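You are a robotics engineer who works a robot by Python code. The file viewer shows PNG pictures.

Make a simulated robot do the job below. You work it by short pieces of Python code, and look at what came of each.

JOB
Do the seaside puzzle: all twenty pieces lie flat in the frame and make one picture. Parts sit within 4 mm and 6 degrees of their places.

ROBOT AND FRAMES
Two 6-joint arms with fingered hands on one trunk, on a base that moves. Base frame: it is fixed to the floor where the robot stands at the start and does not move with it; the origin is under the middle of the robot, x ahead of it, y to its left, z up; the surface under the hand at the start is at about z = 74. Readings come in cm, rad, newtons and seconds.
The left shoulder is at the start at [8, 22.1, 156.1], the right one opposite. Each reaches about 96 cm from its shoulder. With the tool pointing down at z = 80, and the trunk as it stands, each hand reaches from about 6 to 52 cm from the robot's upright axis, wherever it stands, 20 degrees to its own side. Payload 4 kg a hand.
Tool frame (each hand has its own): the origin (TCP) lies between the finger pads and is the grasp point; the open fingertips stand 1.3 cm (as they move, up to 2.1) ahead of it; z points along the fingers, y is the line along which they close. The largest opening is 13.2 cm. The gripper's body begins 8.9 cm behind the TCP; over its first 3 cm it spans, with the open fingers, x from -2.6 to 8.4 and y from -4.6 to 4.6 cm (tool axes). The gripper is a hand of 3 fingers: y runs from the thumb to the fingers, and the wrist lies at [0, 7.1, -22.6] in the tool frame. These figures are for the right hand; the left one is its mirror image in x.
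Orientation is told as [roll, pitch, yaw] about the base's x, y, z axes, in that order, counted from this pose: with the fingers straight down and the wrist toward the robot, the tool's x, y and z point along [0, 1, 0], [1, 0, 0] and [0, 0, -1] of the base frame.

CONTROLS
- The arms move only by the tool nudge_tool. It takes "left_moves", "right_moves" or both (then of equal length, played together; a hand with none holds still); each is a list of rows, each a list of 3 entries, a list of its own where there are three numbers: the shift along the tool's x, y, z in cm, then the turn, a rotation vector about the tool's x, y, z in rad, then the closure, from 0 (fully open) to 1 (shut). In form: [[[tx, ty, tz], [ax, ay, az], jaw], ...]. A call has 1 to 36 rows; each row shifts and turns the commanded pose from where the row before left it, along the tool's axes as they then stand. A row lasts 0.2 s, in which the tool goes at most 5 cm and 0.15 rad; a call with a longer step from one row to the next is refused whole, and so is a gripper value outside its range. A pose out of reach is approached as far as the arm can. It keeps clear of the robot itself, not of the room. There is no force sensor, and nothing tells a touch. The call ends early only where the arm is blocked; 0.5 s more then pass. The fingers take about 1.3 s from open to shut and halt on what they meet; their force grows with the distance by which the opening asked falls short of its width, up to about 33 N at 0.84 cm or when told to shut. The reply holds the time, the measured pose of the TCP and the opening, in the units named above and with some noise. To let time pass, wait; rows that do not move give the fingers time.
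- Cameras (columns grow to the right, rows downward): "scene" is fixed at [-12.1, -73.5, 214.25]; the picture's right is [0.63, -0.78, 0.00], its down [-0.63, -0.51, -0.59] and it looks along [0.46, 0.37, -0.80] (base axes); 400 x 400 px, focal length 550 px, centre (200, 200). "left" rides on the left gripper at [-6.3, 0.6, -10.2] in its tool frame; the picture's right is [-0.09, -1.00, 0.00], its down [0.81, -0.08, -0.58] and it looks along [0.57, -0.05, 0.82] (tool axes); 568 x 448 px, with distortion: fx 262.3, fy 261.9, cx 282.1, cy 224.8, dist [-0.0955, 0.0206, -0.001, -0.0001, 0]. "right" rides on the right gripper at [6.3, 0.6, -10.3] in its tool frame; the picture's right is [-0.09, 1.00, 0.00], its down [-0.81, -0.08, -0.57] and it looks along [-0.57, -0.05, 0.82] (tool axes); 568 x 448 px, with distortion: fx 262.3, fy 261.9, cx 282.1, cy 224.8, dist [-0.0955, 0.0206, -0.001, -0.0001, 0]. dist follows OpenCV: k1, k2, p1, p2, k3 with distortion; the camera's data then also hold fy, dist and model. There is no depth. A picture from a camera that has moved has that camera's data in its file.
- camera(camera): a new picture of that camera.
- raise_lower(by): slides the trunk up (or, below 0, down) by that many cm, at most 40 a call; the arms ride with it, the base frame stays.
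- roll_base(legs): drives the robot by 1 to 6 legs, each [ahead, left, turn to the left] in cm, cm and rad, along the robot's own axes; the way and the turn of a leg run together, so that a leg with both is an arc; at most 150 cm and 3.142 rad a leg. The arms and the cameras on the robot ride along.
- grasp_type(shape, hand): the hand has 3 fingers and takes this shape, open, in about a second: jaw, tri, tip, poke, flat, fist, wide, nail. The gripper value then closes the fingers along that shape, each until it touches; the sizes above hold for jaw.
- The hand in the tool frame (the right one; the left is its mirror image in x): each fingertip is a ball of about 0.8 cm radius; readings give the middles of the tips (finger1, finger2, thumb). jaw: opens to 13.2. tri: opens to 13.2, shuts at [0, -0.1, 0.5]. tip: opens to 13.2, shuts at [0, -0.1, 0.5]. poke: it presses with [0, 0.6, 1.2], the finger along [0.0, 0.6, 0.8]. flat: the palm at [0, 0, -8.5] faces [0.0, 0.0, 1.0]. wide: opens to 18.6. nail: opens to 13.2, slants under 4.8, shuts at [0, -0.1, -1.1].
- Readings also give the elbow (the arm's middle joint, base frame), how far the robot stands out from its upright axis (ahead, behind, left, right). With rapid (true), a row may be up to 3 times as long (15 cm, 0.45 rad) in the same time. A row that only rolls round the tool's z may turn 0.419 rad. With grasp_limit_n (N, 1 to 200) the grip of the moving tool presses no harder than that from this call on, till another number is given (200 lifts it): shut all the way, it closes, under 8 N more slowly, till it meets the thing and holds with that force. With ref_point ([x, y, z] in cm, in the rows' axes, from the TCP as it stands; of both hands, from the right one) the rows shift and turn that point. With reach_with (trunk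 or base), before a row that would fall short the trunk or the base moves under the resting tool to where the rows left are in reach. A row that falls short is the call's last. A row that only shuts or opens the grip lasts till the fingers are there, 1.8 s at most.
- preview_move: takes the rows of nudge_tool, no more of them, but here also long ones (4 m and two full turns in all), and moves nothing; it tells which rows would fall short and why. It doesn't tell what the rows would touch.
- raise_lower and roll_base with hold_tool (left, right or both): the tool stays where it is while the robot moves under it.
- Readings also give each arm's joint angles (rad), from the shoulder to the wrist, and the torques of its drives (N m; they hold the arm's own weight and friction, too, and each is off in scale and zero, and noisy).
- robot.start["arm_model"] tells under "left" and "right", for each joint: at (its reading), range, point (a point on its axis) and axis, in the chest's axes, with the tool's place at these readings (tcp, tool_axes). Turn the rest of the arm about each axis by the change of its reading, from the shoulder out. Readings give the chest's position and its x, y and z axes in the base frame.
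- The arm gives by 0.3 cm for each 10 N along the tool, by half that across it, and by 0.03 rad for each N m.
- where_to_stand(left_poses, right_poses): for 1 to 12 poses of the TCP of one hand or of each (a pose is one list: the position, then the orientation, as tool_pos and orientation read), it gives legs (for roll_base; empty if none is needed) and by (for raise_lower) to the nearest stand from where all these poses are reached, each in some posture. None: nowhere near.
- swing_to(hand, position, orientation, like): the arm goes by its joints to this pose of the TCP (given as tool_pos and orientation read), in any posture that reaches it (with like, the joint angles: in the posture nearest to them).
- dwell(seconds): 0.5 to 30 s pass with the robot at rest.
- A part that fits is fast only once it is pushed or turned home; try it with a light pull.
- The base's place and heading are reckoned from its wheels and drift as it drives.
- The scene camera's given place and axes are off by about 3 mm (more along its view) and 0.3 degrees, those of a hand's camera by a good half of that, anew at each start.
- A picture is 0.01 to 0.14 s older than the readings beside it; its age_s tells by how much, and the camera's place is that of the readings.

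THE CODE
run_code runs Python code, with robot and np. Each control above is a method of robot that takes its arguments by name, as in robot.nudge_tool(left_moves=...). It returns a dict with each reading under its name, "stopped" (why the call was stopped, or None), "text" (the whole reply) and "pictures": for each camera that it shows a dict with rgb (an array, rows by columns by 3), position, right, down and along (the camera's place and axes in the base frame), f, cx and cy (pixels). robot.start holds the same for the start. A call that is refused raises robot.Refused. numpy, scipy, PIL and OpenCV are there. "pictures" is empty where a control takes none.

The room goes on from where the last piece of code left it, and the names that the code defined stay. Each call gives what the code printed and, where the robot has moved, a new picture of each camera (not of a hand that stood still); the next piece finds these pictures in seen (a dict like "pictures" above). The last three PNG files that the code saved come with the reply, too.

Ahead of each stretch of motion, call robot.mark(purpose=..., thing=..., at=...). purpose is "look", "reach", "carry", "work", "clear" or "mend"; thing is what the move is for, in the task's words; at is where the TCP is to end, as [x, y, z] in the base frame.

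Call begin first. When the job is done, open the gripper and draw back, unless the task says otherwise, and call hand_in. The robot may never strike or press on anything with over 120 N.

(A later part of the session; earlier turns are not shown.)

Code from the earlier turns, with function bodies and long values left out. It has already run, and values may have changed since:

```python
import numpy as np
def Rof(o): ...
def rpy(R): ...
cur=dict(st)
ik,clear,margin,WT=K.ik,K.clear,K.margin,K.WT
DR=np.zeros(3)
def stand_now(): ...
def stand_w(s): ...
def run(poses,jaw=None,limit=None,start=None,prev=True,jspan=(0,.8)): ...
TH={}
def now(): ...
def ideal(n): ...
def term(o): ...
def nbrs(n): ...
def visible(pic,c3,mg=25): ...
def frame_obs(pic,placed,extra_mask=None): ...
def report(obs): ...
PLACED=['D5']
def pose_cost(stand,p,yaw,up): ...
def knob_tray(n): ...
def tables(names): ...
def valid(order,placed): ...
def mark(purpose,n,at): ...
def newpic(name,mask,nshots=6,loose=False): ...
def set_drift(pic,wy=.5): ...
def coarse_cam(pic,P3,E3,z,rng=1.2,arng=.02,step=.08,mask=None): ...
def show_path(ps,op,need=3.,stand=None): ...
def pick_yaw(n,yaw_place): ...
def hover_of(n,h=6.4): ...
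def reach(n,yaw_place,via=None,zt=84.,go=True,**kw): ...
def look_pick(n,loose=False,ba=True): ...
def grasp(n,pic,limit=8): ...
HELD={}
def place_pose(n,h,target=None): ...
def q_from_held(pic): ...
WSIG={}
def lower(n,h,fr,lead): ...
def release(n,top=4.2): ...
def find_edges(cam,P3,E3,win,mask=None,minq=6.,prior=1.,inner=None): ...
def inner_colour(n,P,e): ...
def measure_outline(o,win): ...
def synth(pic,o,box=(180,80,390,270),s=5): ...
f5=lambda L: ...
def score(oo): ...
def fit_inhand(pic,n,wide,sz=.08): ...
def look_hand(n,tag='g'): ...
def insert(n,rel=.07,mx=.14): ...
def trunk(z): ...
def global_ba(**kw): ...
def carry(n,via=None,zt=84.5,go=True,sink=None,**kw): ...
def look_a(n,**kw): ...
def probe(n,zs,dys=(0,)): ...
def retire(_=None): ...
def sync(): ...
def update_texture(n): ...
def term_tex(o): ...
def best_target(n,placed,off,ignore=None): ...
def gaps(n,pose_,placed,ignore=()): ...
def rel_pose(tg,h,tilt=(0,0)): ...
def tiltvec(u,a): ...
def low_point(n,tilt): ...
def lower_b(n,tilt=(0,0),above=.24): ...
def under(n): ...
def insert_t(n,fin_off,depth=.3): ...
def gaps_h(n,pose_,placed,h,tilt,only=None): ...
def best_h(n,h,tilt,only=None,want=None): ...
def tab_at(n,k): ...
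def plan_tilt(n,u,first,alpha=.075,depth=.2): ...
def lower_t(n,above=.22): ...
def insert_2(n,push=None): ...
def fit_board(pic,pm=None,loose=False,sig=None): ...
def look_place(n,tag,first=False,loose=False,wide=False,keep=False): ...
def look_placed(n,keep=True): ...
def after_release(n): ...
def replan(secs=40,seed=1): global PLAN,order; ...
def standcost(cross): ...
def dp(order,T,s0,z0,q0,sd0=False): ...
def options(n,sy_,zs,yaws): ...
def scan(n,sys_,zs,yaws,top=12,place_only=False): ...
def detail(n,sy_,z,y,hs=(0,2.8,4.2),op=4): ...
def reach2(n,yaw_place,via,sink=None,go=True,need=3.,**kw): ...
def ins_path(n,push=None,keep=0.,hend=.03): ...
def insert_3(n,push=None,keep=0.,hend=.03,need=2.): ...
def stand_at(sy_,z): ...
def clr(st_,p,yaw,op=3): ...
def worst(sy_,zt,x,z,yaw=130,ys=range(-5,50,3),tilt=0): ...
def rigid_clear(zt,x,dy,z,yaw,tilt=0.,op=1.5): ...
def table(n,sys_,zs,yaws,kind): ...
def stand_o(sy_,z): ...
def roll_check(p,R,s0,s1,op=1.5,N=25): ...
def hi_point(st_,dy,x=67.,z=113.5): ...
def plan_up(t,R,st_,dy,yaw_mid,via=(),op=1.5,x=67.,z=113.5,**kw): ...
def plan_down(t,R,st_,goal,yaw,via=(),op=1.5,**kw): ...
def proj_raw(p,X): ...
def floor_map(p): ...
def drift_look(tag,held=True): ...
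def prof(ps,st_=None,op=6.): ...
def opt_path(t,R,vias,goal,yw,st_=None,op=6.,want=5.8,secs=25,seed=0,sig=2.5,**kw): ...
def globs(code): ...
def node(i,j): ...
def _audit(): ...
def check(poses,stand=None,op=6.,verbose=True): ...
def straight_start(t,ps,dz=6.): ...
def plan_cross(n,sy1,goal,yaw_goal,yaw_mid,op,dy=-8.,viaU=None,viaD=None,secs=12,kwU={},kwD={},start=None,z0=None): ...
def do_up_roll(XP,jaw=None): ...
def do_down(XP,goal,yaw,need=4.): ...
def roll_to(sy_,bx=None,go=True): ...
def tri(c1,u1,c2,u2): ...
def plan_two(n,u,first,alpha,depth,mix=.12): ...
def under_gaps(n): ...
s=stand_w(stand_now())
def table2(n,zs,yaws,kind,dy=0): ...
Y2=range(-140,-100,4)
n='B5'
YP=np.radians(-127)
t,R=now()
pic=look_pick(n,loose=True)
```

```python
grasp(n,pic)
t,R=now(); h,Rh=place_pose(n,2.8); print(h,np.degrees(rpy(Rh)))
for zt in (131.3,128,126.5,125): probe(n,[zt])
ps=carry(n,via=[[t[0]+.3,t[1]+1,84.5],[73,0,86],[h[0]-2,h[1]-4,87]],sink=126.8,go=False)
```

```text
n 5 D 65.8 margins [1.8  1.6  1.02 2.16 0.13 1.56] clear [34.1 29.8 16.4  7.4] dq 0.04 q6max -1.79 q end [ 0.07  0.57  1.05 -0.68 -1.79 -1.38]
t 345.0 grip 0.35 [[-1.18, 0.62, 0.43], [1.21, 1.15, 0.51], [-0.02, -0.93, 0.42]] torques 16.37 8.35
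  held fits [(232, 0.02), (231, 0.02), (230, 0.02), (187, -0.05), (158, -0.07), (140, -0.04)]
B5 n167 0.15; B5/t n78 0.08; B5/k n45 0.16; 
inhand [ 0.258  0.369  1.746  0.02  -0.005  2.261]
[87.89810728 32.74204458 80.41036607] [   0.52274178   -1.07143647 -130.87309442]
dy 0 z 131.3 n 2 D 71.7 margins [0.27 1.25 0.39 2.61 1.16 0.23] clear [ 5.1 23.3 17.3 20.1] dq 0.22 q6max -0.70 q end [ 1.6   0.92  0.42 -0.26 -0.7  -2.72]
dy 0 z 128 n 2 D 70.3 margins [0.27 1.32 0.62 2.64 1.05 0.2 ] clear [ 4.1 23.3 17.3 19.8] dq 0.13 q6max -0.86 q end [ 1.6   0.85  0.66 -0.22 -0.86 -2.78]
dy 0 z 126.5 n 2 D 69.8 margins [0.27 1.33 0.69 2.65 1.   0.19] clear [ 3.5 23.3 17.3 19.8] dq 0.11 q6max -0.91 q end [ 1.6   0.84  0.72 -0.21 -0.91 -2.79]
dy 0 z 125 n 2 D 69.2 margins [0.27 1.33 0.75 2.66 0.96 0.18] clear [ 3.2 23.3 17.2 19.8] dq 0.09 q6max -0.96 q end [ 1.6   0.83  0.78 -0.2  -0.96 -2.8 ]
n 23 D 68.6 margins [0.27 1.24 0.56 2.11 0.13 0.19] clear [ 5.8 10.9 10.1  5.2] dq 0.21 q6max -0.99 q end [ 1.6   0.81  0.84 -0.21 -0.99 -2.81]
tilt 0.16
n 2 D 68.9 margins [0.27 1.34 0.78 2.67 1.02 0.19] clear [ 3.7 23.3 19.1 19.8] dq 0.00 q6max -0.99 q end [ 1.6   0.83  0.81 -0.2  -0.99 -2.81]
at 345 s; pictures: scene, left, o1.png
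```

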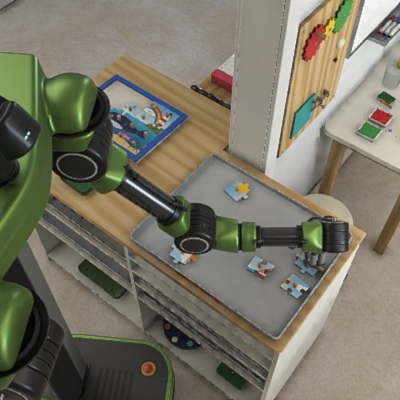

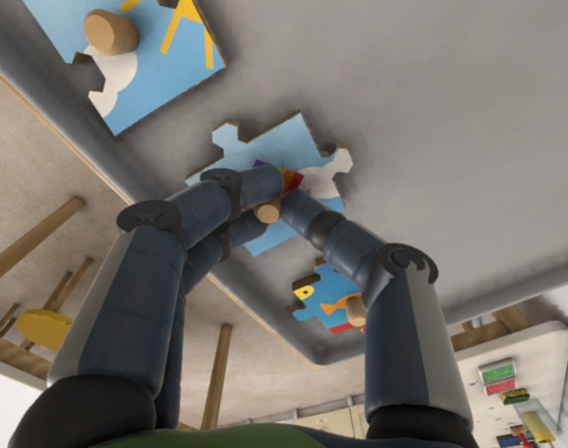

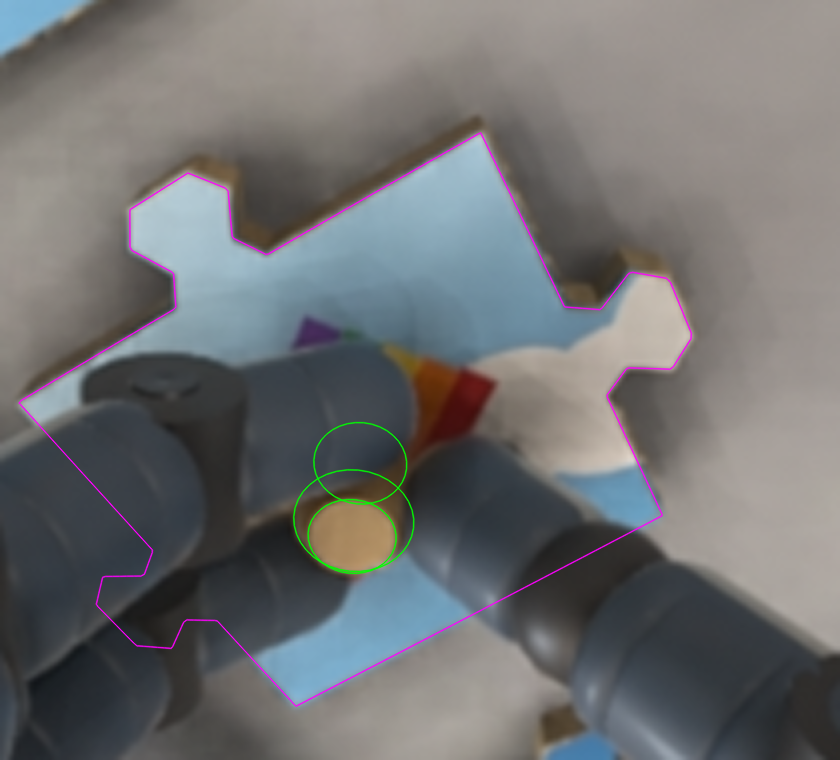

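```python
ps=carry(n,via=[[t[0]+.3,t[1]+1,84.5],[73,0,86],[h[0]-2,h[1]-4,86]],sink=127.3); pic=look_a(n,loose=True); pic=look_place(n,'a2',wide=True)
print('  '.join('%s %+.2f %+.2f %+.3f'%(m,*(TH['W'+m]-ideal(m))) for m in PLACED))
def try_tilts(n,opts):
    HELD['now']=now(); print([(k,(best_h(n,0,(0,0),only=[k])[0]-ideal(n)).round(3)) for k in (1,2)])
    for u,f,al,de in opts:
        print(u,al,end=''); plan_tilt(n,u,f,al,de); c=check([rel_pose(HELD['target'],HELD['he'],HELD['tilt']),rel_pose(HELD['tg2'],0.03,HELD['tilt']*0)],op=1.5,verbose=False)
        print('     D %.1f cl %.1f'%(c['D'],c['cl'][0]),'margins',c['mg'].round(2),'q6',c['q6'].round(2))
try_tilts(n,[((-1,.5),[2],.05,.2),((-1,-1),[1,2],.055,.2),((-1,-.3),[2],.05,.2)])
```

```text
n 23 D 68.8 margins [0.27 1.24 0.56 2.11 0.13 0.2 ] clear [ 5.7 10.9 10.1  5.2] dq 0.21 q6max -0.97 q end [ 1.6   0.81  0.82 -0.22 -0.97 -2.8 ]
tilt 0.16
n 2 D 69.0 margins [0.27 1.34 0.76 2.66 1.03 0.19] clear [ 3.8 23.3 19.5 19.8] dq 0.00 q6max -0.98 q end [ 1.6   0.83  0.8  -0.2  -0.98 -2.81]
t 351.0 at [88.29 32.83 84.7 ] err [0.39 0.09 0.33] [ 0.001 -0.002 -0.001] open 0.17 chest z 131.28
trunk 127.36 tcp [88.3, 32.88, 80.76]
  held fits [(217, -0.05), (217, -0.05), (217, -0.05), (216, -0.05), (216, -0.05), (215, -0.05)]
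B5 n165 0.16; B5/t n74 0.14; B5/k n46 0.16; frame n205 0.17; B3 n6 0.18; B3/t n9 0.07; C2 n121 0.14; C2/t n167 0.13; C2/k n47 0.48; 
aB5 coarse [-0.08   0.     0.     7.877] C [ 0.546  1.556 -0.01  -0.001 -0.002  0.017] sd [0.009 0.006 0.005 0.   ] inhand [ 0.312  0.345  1.804  0.028 -0.044  2.31 ]
  off target [0.45  0.051 0.04 ] height 3.19 tilt [ 0.029 -0.045] target-ideal [-0.127 -0.035  0.012] gaps now [-0.359, -0.486, -0.091, None] at target [0.223, 0.074, 0.073, None]
  held fits [(218, 0.0), (218, 0.0), (218, 0.0), (218, 0.0), (217, 0.0), (217, 0.0)]
B5 n165 0.17; B5/t n72 0.12; B5/k n47 0.14; frame n204 0.18; B3 n6 0.16; B3/t n9 0.04; C2 n121 0.15; C2/t n167 0.12; C2/k n47 0.46; 
a2B5 coarse [0.    0.08  0.005 7.874] C [ 0.545  1.544 -0.011 -0.001 -0.002  0.018] sd [0.01  0.011 0.006 0.   ] inhand [ 0.311  0.345  1.803  0.028 -0.044  2.31 ]
  off target [0.45  0.047 0.04 ] height 3.19 tilt [ 0.029 -0.046] target-ideal [-0.127 -0.043  0.012] gaps now [-0.359, -0.487, -0.09, None] at target [0.223, 0.071, 0.071, None]
D5 -0.01 -0.01 +0.008  D4 -0.02 -0.04 +0.002  B2 -0.02 -0.05 -0.000  C1 -0.02 -0.06 -0.002  A1 -0.05 -0.07 -0.004  A4 -0.04 -0.08 +0.004  D3 -0.09 -0.09 +0.005  A3 +0.06 -0.05 +0.000  B1 -0.10 -0.09 -0.005  B3 -0.06 -0.01 +0.023  B4 -0.01 -0.01 -0.001  D1 -0.02 -0.07 +0.003  C3 -0.07 -0.01 -0.003  C2 -0.14 -0.14 -0.003
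[(1, array([-0.107,  0.028,  0.002])), (2, array([-0.12 , -0.138,  0.003]))]
(-1, 0.5) 0.05  stage 1 [-0.113 -0.067  0.01 ] gap 0.078 stage 2 [-0.104  0.028  0.002] gap 0.109 he 0.65 lp 0.19 floor room 0.46 others tabs over top [np.float64(0.05)]
     D 70.4 cl 3.1 margins [0.25 1.3  0.61 2.67 1.09 0.14] q6 -0.89
(-1, -1) 0.055  stage 1 [-0.125 -0.04   0.013] gap 0.070 stage 2 [-0.02 -0.05  0.  ] gap 0.158 he 0.64 lp 0.24 floor room 0.39 others tabs over top []
     D 70.4 cl 3.5 margins [0.27 1.3  0.61 2.65 1.09 0.15] q6 -0.89
(-1, -0.3) 0.05  stage 1 [-0.127 -0.045  0.012] gap 0.071 stage 2 [-0.104  0.028  0.002] gap 0.109 he 0.67 lp 0.20 floor room 0.46 others tabs over top [np.float64(-0.08)]
     D 70.4 cl 3.2 margins [0.26 1.3  0.61 2.67 1.09 0.15] q6 -0.89
at 352 s; pictures: scene, right, left, o2.png
```

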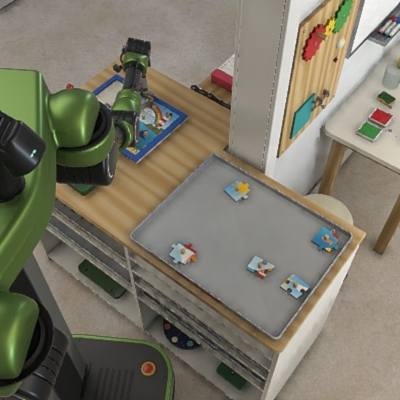

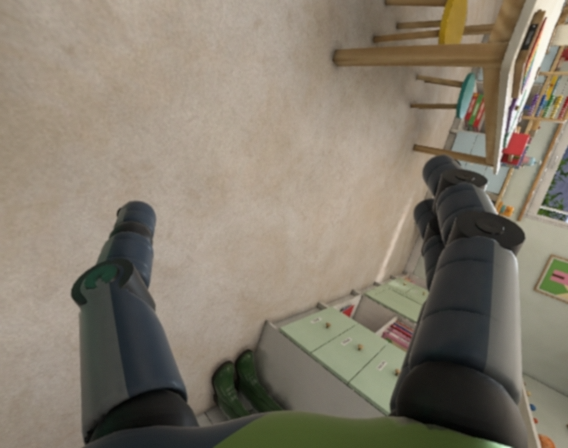

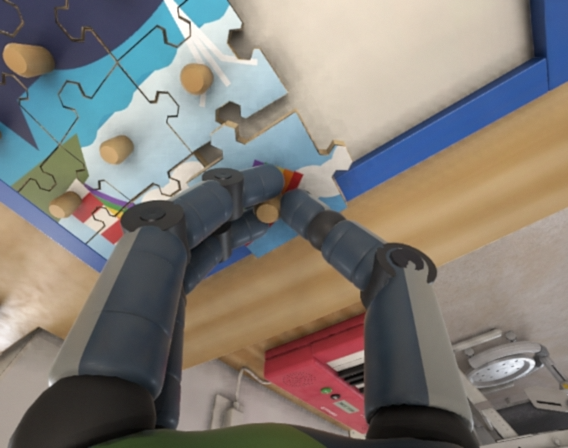

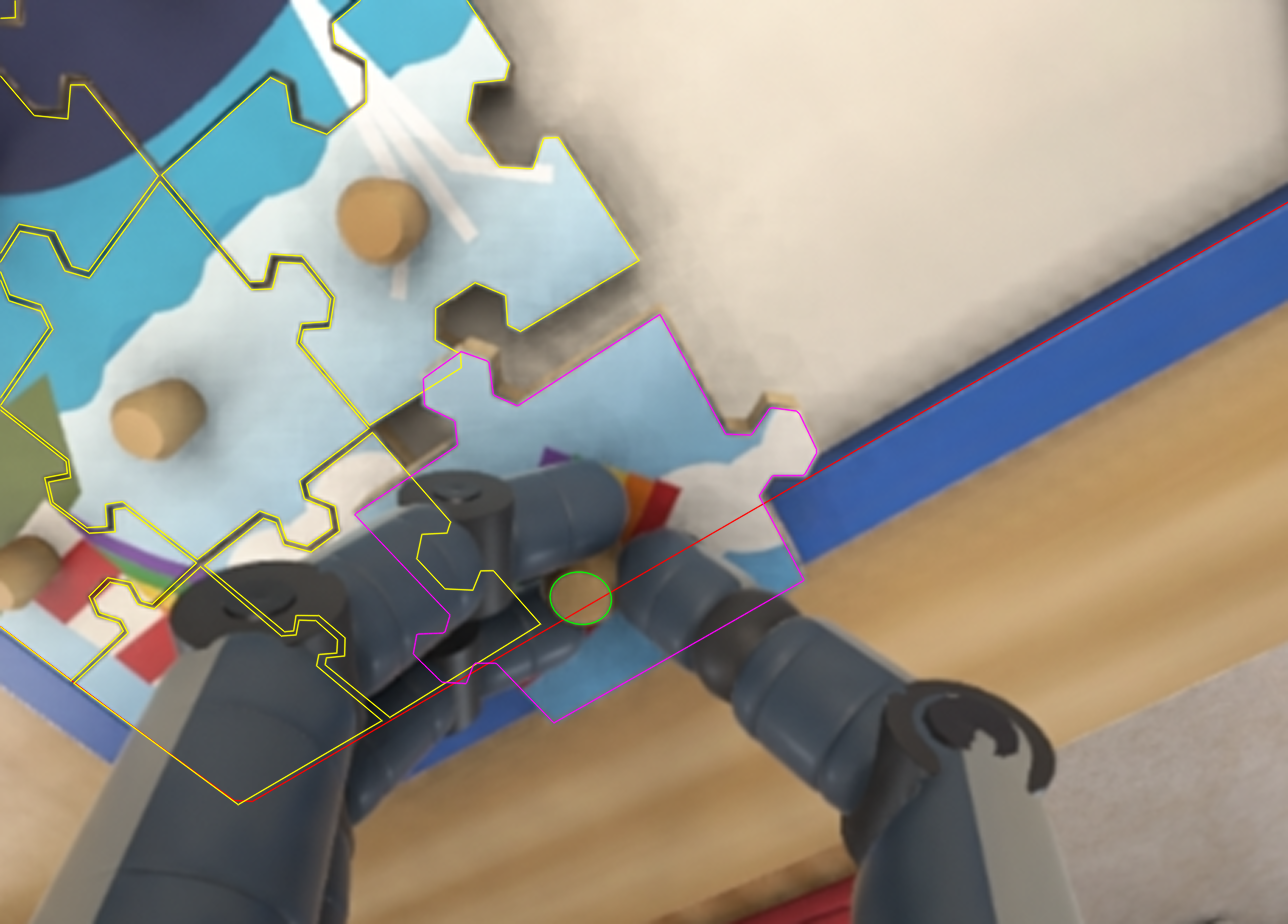

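```python
plan_two(n,(-1,.5),[2],.055,.2,mix=.3); lower_t(n); pic=look_place(n,'b',wide=True); plan_two(n,*HELD['plan'],mix=.3); under(n)
print('  '.join('%s %+.2f %+.2f %+.3f'%(m,*(TH['W'+m]-ideal(m))) for m in ('B3','C2','D3')))
```

```text
stage 1 [-0.114 -0.067  0.01 ] gap 0.079 stage 2 [-0.104  0.028  0.002] gap 0.109 he 0.67 lp 0.21 floor room 0.46 others tabs over top [np.float64(0.08)]
  stage 1 on the first side alone [-0.115 -0.088  0.002] gap 0.118
n 4 D 69.4 margins [0.25 1.34 0.73 2.69 1.03 0.12] clear [ 3.  23.6 18.5 19.5] dq 0.05 q6max -0.94 q end [ 1.62  0.82  0.77 -0.12 -0.94 -2.88]
t 353.5 at [87.88 32.92 78.55] err [ 0.18  0.16 -0.16] [ 0.003 -0.004  0.001] open 0.17 chest z 127.36
  torques 20.51 8.87
  held fits [(219, 0.03), (219, 0.03), (219, 0.03), (219, 0.03), (219, 0.03), (219, 0.03)]
B5 n164 0.13; B5/t n75 0.12; B5/k n48 0.14; frame n204 0.09; C2 n112 0.13; C2/t n167 0.14; C2/k n46 0.47; 
bB5 coarse [0.    0.    0.005 7.923] C [ 0.461  1.616  0.025  0.001 -0.002  0.019] sd [0.009 0.014 0.01  0.001] inhand [ 0.295  0.347  1.774  0.026 -0.046  2.31 ]
  off target [ 0.052  0.098 -0.009] height 1.14 tilt [-0.022 -0.053] target-ideal [-0.144 -0.035  0.014] gaps now [0.213, 0.069, -0.057, None] at target [0.234, 0.083, 0.079, None]
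  stage 1 [-0.135 -0.06   0.01 ] gap 0.085 stage 2 [-0.104  0.028  0.002] gap 0.109 he 0.67 lp 0.21 floor room 0.46 others tabs over top [np.float64(0.08)]
  stage 1 on the first side alone [-0.134 -0.075  0.003] gap 0.120
  underside off target [0.08  0.123 0.002] lowest point over neighbours 0.22 gaps [0.175, 0.044, -0.065, None]
B3 -0.06 -0.01 +0.023  C2 -0.17 -0.13 -0.001  D3 -0.10 -0.09 +0.007
at 353 s; pictures: scene, left, o2.png
```

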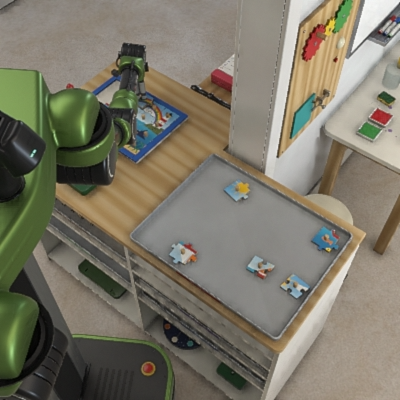

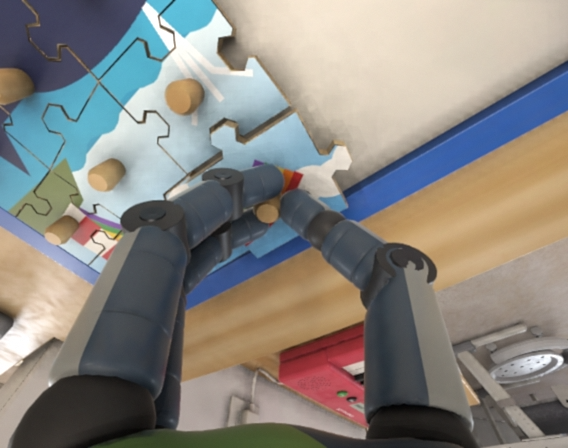

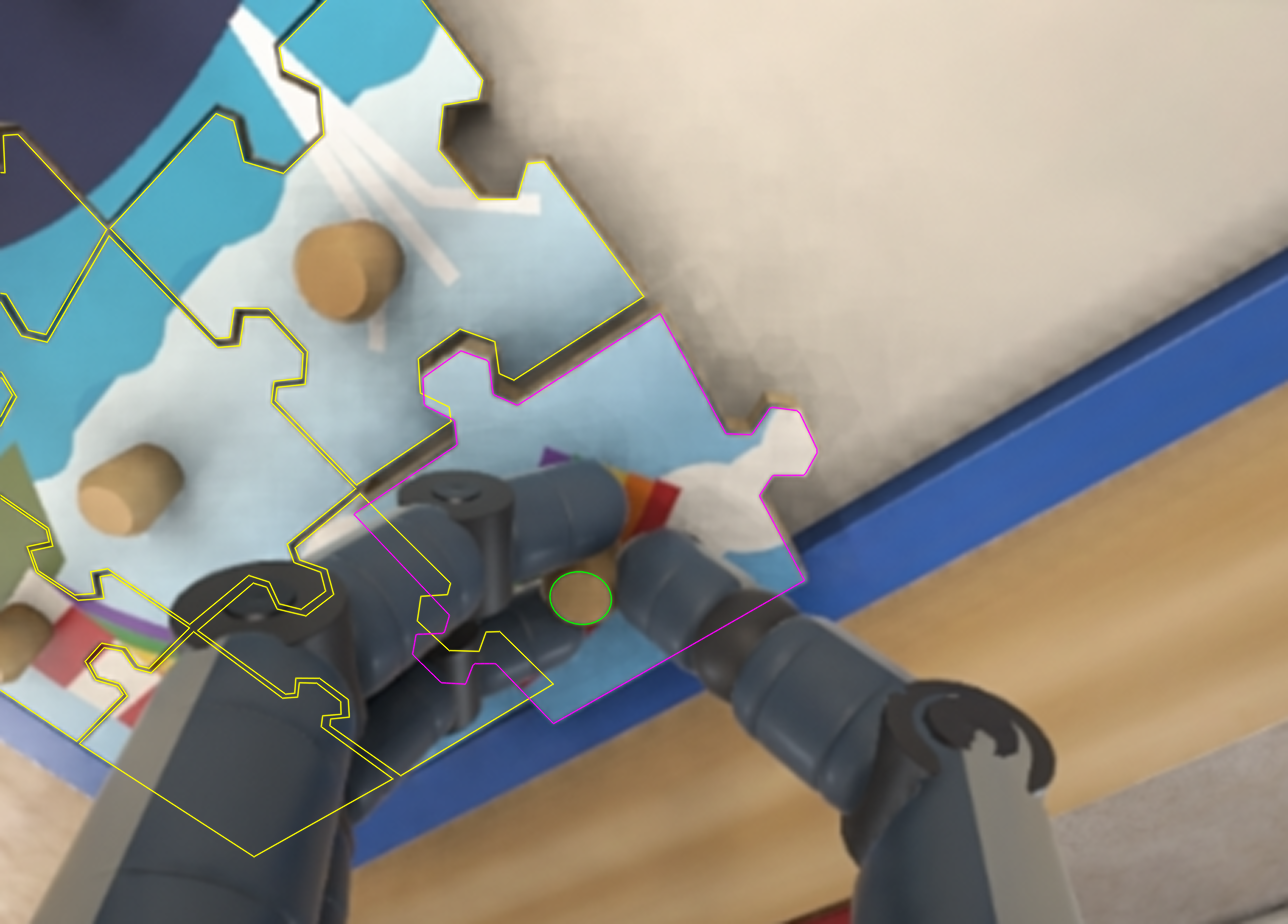

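```python
def ins_a(n,need=2.):
    t,R,ps=ins_path(n); ps=ps[:4]; c=check(ps,op=1.5); assert c['cl'][0]>need
    print('  torques before',cur['left_joint torques'][1],cur['left_joint torques'][3]); run(ps,start=(t,R)); print('  torques',cur['left_joint torques'][1],cur['left_joint torques'][3])
    for b in PLACED: WSIG['W'+b]=[.08,.08,.01] if b in nbrs(n) else [.05,.05,.006]
    pic=look_place(n,'c',wide=True); under_gaps(n); print([(k,(best_h(n,0,(0,0),only=[k])[0]-ideal(n)).round(3)) for k in (1,2)]); return pic
def ins_b(n,off,fin,need=2.,keep=0.,hend=.04):
    HELD['now']=t,R=now(); q=TH['Q'+HELD['pic']]; tl=q[4:].copy(); he=q[3]-TH['Wz'][0]; t2=ideal(n)+np.array(off); fin=ideal(n)+np.array(fin); f=lambda a:tl*(keep+(1-keep)*a)
    st_=[(t2,he-.02,tl),(t2,he-.12,f(.8)),(t2,he*.6,f(.45)),((t2+fin)/2,he*.28,f(.2)),(fin,hend,f(0))]
    ps=[rel_pose(*s) for s in st_]; c=check(ps,op=1.5); assert c['cl'][0]>need
    print('  torques before',cur['left_joint torques'][1],cur['left_joint torques'][3]); run(ps,start=(t,R)); print('  torques',cur['left_joint torques'][1],cur['left_joint torques'][3])
    for b in PLACED: WSIG['W'+b]=[.08,.08,.01] if b in nbrs(n) else [.05,.05,.006]
    return look_place(n,'s',wide=True)
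HELD['target']=ideal(n)+np.array([-.135,-.095,.003]); HELD['tg2']=ideal(n)+np.array([-.09,.01,.002]); pic=ins_a(n)
```

```text
n 4 D 69.7 margins [0.25 1.34 0.7  2.73 1.08 0.13] clear [ 3.  24.2 18.  19.7] dq 0.01 q6max -0.91 q end [ 1.62  0.83  0.73 -0.13 -0.91 -2.88]
  torques before 20.51 8.87
t 354.5 at [87.76 32.76 78.23] err [-0.07 -0.    0.05] [-0.004  0.003 -0.007] open 0.17 chest z 127.36
  torques 21.08 7.85
  held fits [(213, 0.02), (212, 0.02), (212, 0.03), (212, 0.02), (212, 0.03), (212, 0.03)]
B5 n166 0.15; B5/t n70 0.11; B5/k n51 0.16; frame n199 0.08; C2 n61 0.16; C2/t n166 0.11; C2/k n46 0.50; 
cB5 coarse [0.08  0.16  0.005 8.524] C [ 0.328  1.581  0.032  0.004 -0.     0.021] sd [0.014 0.026 0.014 0.001] inhand [ 0.297  0.383  1.745 -0.002 -0.035  2.31 ]
  off target [-0.092 -0.018 -0.017] height 0.77 tilt [-0.056 -0.034] target-ideal [-0.15  -0.024  0.014] gaps now [0.371, -0.013, 0.036, None] at target [0.24, 0.094, 0.088, None]
  underside-ideal [-0.218 -0.081 -0.003] gaps [0.347, -0.017, 0.082, None]
[(1, array([-0.107,  0.028,  0.002])), (2, array([-0.16 , -0.097,  0.002]))]
at 354 s; pictures: scene, left, o2.png
```

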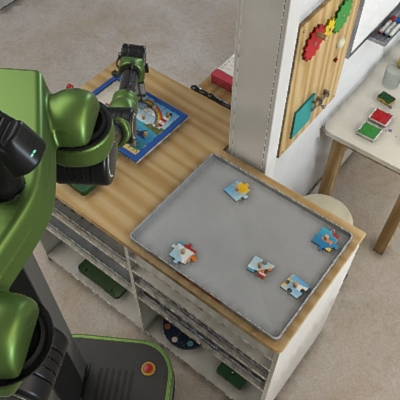

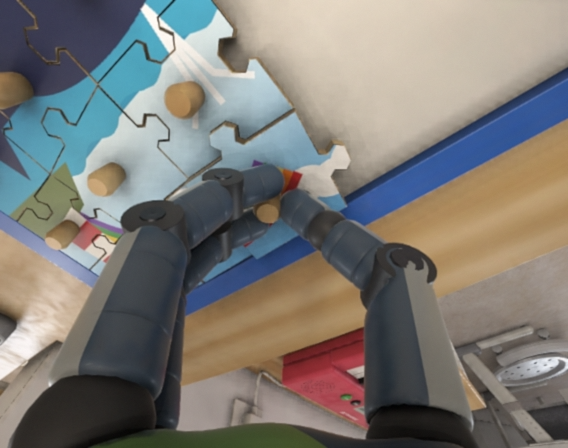

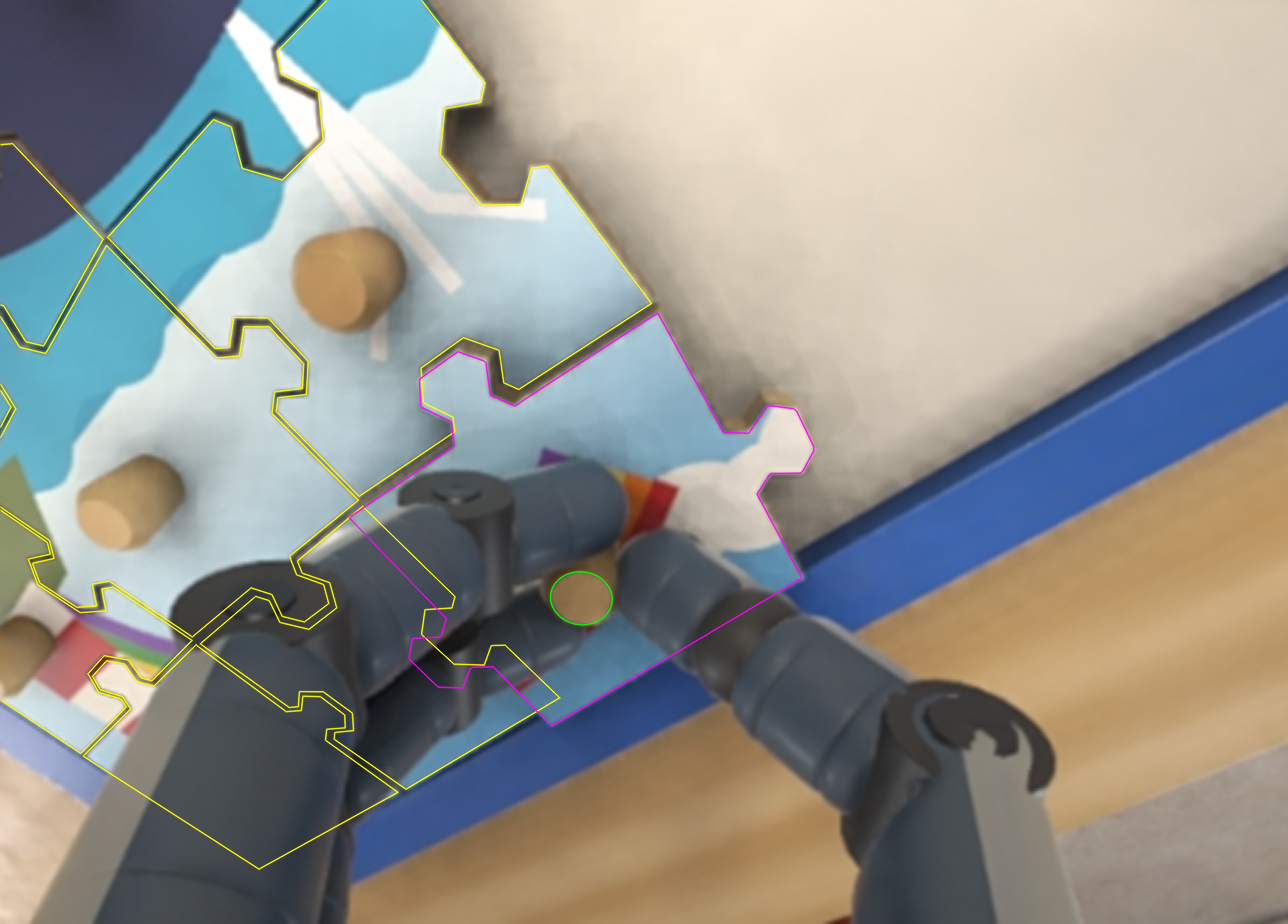

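```python
def nudge_held(n,stages,tag):
    HELD['now']=t,R=now(); ps=[rel_pose(ideal(n)+np.array(o),h_,np.array(tl_)) for o,h_,tl_ in stages]; c=check(ps,op=1.5); assert c['cl'][0]>2.
    print('  torques before',cur['left_joint torques'][1],cur['left_joint torques'][3]); run(ps,start=(t,R)); print('  torques',cur['left_joint torques'][1],cur['left_joint torques'][3])
    for b in PLACED: WSIG['W'+b]=[.08,.08,.01] if b in nbrs(n) else [.05,.05,.006]
    pic=look_place(n,tag,wide=True); under_gaps(n); print([(k,(best_h(n,0,(0,0),only=[k])[0]-ideal(n)).round(3)) for k in (1,2)]); return pic
tl=TH['Q'+HELD['pic']][4:].copy()
pic=nudge_held(n,[((-.19,-.08,0),.63,tl),((-.09,.01,.003),.61,tl)],'d')
```

```text
n 2 D 70.0 margins [0.25 1.32 0.66 2.74 1.1  0.12] clear [ 3.1 24.4 17.9 19.9] dq 0.02 q6max -0.90 q end [ 1.62  0.85  0.7  -0.12 -0.9  -2.88]
  torques before 21.08 7.85
t 355.2 at [87.89 32.86 77.93] err [-0.12  0.01 -0.17] [ 0.    -0.001  0.001] open 0.17 chest z 127.36
  torques 20.93 8.09
  held fits [(218, -0.0), (218, -0.0), (218, -0.0), (217, -0.0), (216, -0.0), (216, -0.0)]
  moved  C2 [0.083 0.106 0.016]
B5 n165 0.12; B5/t n73 0.12; B5/k n49 0.14; frame n195 0.10; C2 n60 0.25; C2/t n167 0.13; C2/k n52 0.35; 
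dB5 coarse [-0.24   0.08   0.005  7.94 ] C [ 0.488  1.614  0.027  0.003 -0.001  0.021] sd [0.014 0.027 0.013 0.001] inhand [ 0.279  0.367  1.751  0.017 -0.037  2.313]
  off target [0.026 0.103 0.009] height 0.53 tilt [-0.035 -0.036] target-ideal [-0.08   0.024 -0.   ] gaps now [0.163, -0.009, 0.056, None] at target [0.218, 0.098, 0.105, None]
  underside-ideal [-0.029  0.102  0.009] gaps [0.138, -0.018, 0.063, None]
[(1, array([-0.107,  0.028,  0.002])), (2, array([-0.064,  0.03 ,  0.001]))]
at 355 s; pictures: scene, o2.png
```

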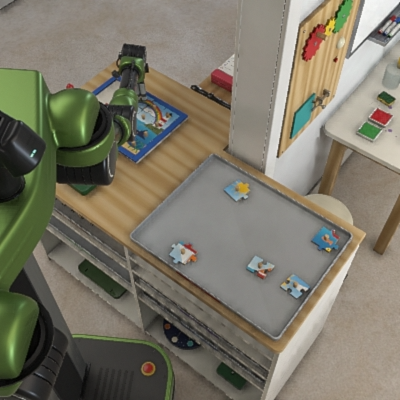

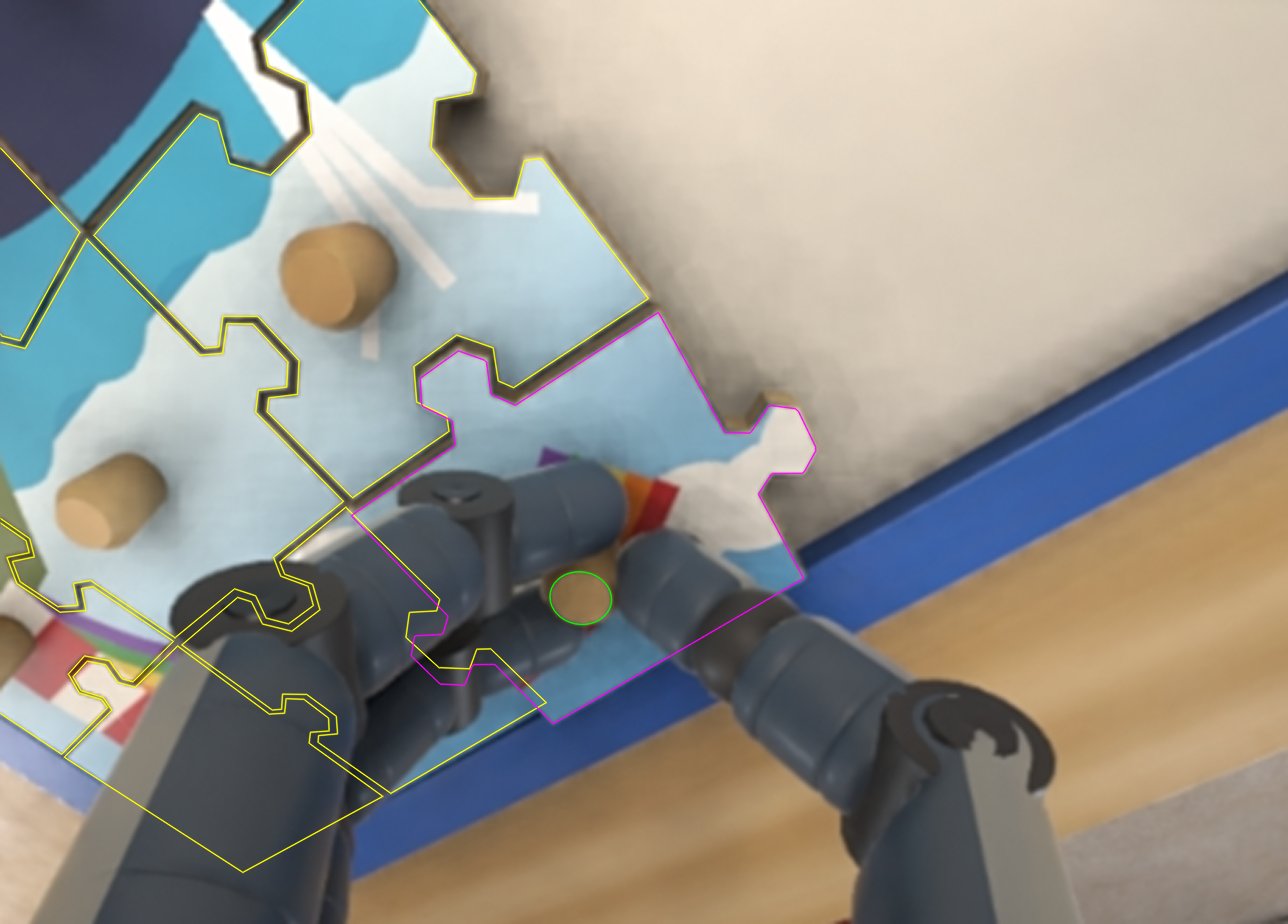

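```python
q=TH['Q'+HELD['pic']]; tl=q[4:].copy()
pic=nudge_held(n,[((-.087,.03,.003),.58,tl),((-.087,.03,.003),.5,tl*.7),((-.087,.03,.003),.38,tl*.35),((-.08,0.,.002),.2,tl*.15),((-.08,-.04,0),.04,tl*0)],'s')
```

```text
n 5 D 70.2 margins [0.25 1.31 0.64 2.67 1.1  0.12] clear [ 3.1 23.2 17.4 19.9] dq 0.02 q6max -0.89 q end [ 1.6   0.85  0.67 -0.19 -0.89 -2.85]
  torques before 20.93 8.09
t 356.4 at [88.01 32.7  77.55] err [0.07 0.06 0.  ] [-0.003 -0.005 -0.001] open 0.17 chest z 127.36
  torques 20.65 9.02
  held fits [(225, -0.01), (225, -0.01), (225, -0.01), (225, -0.01), (224, -0.01), (224, -0.01)]
  moved  C2 [ 0.008 -0.007 -0.01 ]
B5 n166 0.14; B5/t n71 0.12; B5/k n49 0.17; frame n192 0.10; C2 n59 0.23; C2/t n167 0.13; C2/k n50 0.44; 
sB5 coarse [0.    0.    0.005 8.078] C [ 0.455  1.677  0.037  0.002 -0.002  0.022] sd [0.013 0.026 0.013 0.001] inhand [ 0.281  0.36   1.759  0.022 -0.038  2.316]
  off target [ 0.006 -0.055  0.002] height 0.04 tilt [ 0.002 -0.005] target-ideal [-0.092  0.02   0.002] gaps now [0.212, 0.054, 0.084, None] at target [0.224, 0.103, 0.122, None]
  underside-ideal [-0.082 -0.034  0.003] gaps [0.209, 0.056, 0.084, None]
[(1, array([-0.107,  0.028,  0.002])), (2, array([-0.072,  0.001, -0.   ]))]
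at 356 s; pictures: scene, left, o2.png
```

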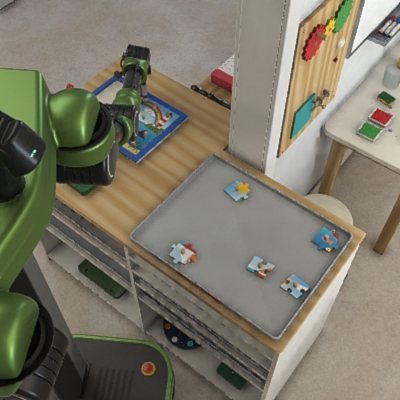

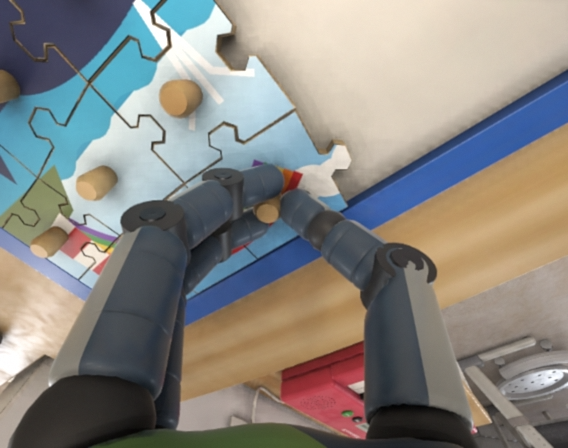

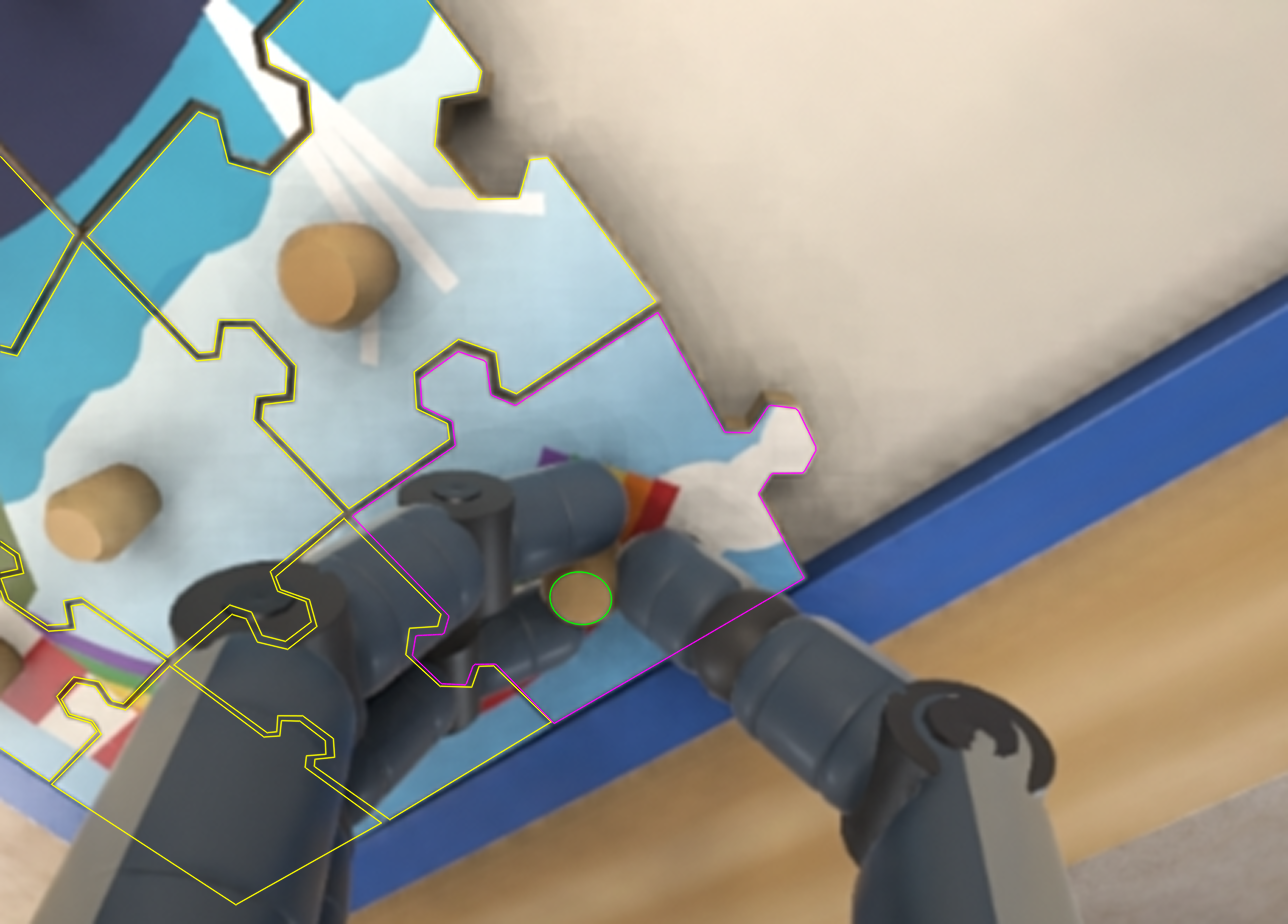

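```python
release(n); after_release(n)
Y2=list(range(-180,-120,6))+list(range(96,180,12)); table2('A5',[127.4,131,135],Y2,'pick'); table('A5',[36,39,42,45],[154.6],Y2,'place')
```

```text
moved  A4 [ 0.052 -0.005 -0.003] D3 [ 0.032 -0.045 -0.003] B3 [ 0.018 -0.06  -0.006] C2 [ 0.024 -0.094 -0.014] B5 [ 0.066 -0.129 -0.004]
frame n237 0.13; B3/t n83 0.09; C2 n65 0.17; C2/t n166 0.10; C2/k n52 0.38; B5 n66 0.09; B5/t n257 0.07; B5/k n50 0.25; 
rB5 C [ 0.504  1.591  0.024 -0.    -0.002  0.017] piece-ideal [-0.02  -0.165 -0.001] height 0.00+-0.03 tilt [0.009 0.006] gaps [0.155, -0.009, 0.072, None]
release shift in tool [0.136 0.049] -0.004
D5 -0.01 -0.01 +0.008  D4 -0.00 -0.05 +0.000  B2 -0.01 -0.01 +0.003  C1 -0.02 -0.06 -0.002  A1 -0.04 -0.07 -0.003  A4 -0.03 -0.08 +0.005  D3 -0.04 -0.06 +0.001  A3 +0.06 -0.05 +0.000  B1 -0.10 -0.08 -0.004  B3 -0.04 -0.07 +0.017  B4 -0.01 -0.01 -0.001  D1 -0.02 -0.07 +0.003  C3 -0.07 -0.01 -0.003  C2 -0.07 -0.10 -0.009  B5 -0.02 -0.16 -0.001
A5 pick  yaws [-180, -174, -168, -162, -156, -150, -144, -138, -132, -126, 96, 108, 120, 132, 144, 156, 168]
z 127.4  0.0  0.0  0.0  0.0  0.0  0.0  0.0  0.0  0.3  0.7  0.0  0.0  0.0   -    -   0.6  0.0
z 131  0.0  0.0  0.0  0.0  0.0  0.1  0.4  0.8   -    -   0.0  0.0  0.0   -    -   0.4  0.0
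z 135  0.0  0.0  0.2  0.5  0.8   -    -    -    -    -   0.1  0.0  0.0   -    -   0.1  0.0
A5 place dl 3  yaws [-180, -174, -168, -162, -156, -150, -144, -138, -132, -126, 96, 108, 120, 132, 144, 156, 168]
z 154.6 sy  36  0.6   -    -    -   0.7  0.5  0.3  0.2  0.2  0.7   -    -    -   0.8  0.4  0.0  0.3
z 154.6 sy  39  0.9   -    -   0.8  0.6  0.4  0.2  0.1  0.0  0.1   -    -   0.9  0.5  0.1  0.1  0.4
z 154.6 sy  42   -    -    -   0.6  0.4  0.2  0.1  0.0  0.0  0.1   -    -   0.7  0.2  0.0  0.2  0.5
z 154.6 sy  45   -    -   0.6  0.5  0.3  0.2  0.0  0.0  0.0  0.2   -   0.9  0.5  0.1  0.0  0.2  0.6
at 359 s; pictures: scene, left, o3.png
```

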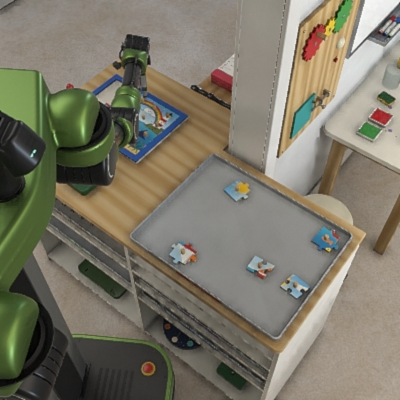

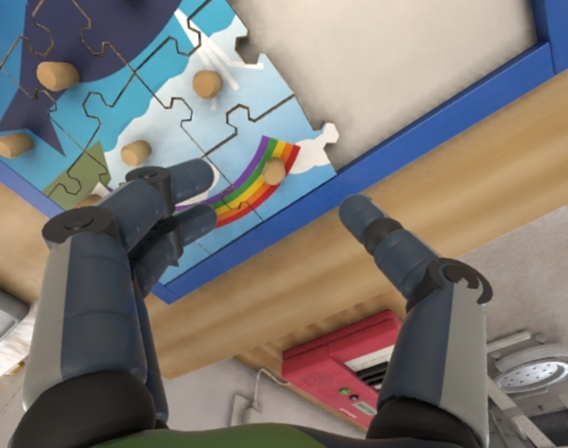

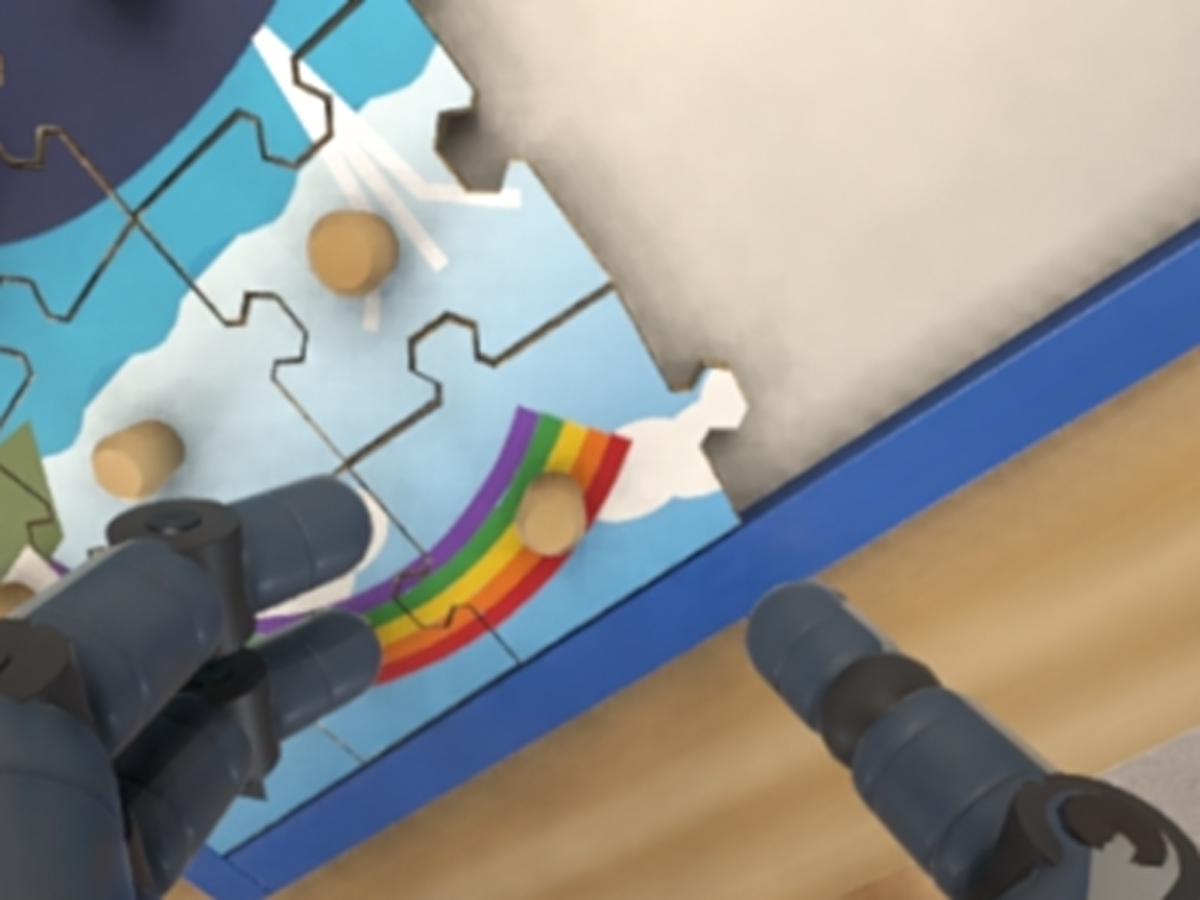

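```python
n='A5'; YP=np.radians(-138); t,R=now(); h=hover_of(n); print(h)
for via in ([[t[0]-1.5,t[1]-3,84.5],[74,4,85],[74,-24,85],[h[0]-1,h[1]+3,84]],[[t[0]-1.5,t[1]-3,84.5],[72,-6,85],[h[0]-1,h[1]+3,84]]):
    ps=reach2(n,YP,via,go=False)
```

```text
[ 77.20736552 -49.51567557  81.55697482]
n 22 D 67.4 margins [0.28 1.3  0.53 2.16 0.2  0.12] clear [4.1 9.4 6.4 6.6] dq 0.21 q6max -1.09 q end [ 0.18  0.74  0.98 -0.7  -1.65 -1.72]
tilt 0.00
n 2 D 68.5 margins [1.69 1.42 0.81 2.16 0.36 1.28] clear [32.2 25.  16.6 10.8] dq 0.14 q6max -1.55 q end [ 0.18  0.75  0.85 -0.7  -1.55 -1.64]
n 22 D 67.4 margins [0.28 1.28 0.5  2.16 0.2  0.12] clear [4.1 9.5 6.3 6.1] dq 0.20 q6max -1.09 q end [ 0.18  0.74  0.98 -0.7  -1.65 -1.72]
tilt 0.00
n 2 D 68.5 margins [1.69 1.42 0.81 2.16 0.36 1.28] clear [32.2 25.  16.6 10.8] dq 0.14 q6max -1.55 q end [ 0.18  0.75  0.85 -0.7  -1.55 -1.64]
at 359 s; pictures: none, as the robot has not moved
```

```python
ps=reach2(n,YP,[[t[0]-1.5,t[1]-3,84.5],[75,4,85],[75,-24,85],[h[0]-.5,h[1]+3,84]]); pic=look_pick(n,loose=True); print(DR)
```

```text
n 22 D 67.4 margins [0.28 1.33 0.56 2.16 0.21 0.12] clear [4.1 8.5 6.7 6.9] dq 0.20 q6max -1.09 q end [ 0.18  0.74  0.98 -0.7  -1.65 -1.72]
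tilt 0.00
n 2 D 68.5 margins [1.69 1.42 0.81 2.16 0.36 1.28] clear [32.2 25.  16.6 10.8] dq 0.14 q6max -1.55 q end [ 0.18  0.75  0.85 -0.7  -1.55 -1.64]
t 364.4 at [ 76.81 -49.39  81.52] err [-0.4   0.13 -0.04] [ 0.001  0.005 -0.   ] open 5.89 chest z 127.35
BA 16s size [5.806 6.21 ] g [0.134] z [75.153] mount [0.214 0.003 0.179 0.002 0.004 0.002] F [79.696 34.04  -0.006] Fz [75.717] Fdim [11.684 15.591  1.978  0.758] c [0.069] Wz [75.791] sd c [0.008] sd g [0.003]
hA5 coarse [ 0.08  0.08  0.   17.46] C [ 1.988  1.364 -0.014  0.     0.001  0.019] tex 195 K [ 0. -0.]
A5 n283 0.11; A5/k n56 0.16; 
knob in tool [ 0.47 -0.41  6.43]
[ 1.06393101 -0.10273344  0.01898637]
at 364 s; pictures: scene, left, o1.png
```

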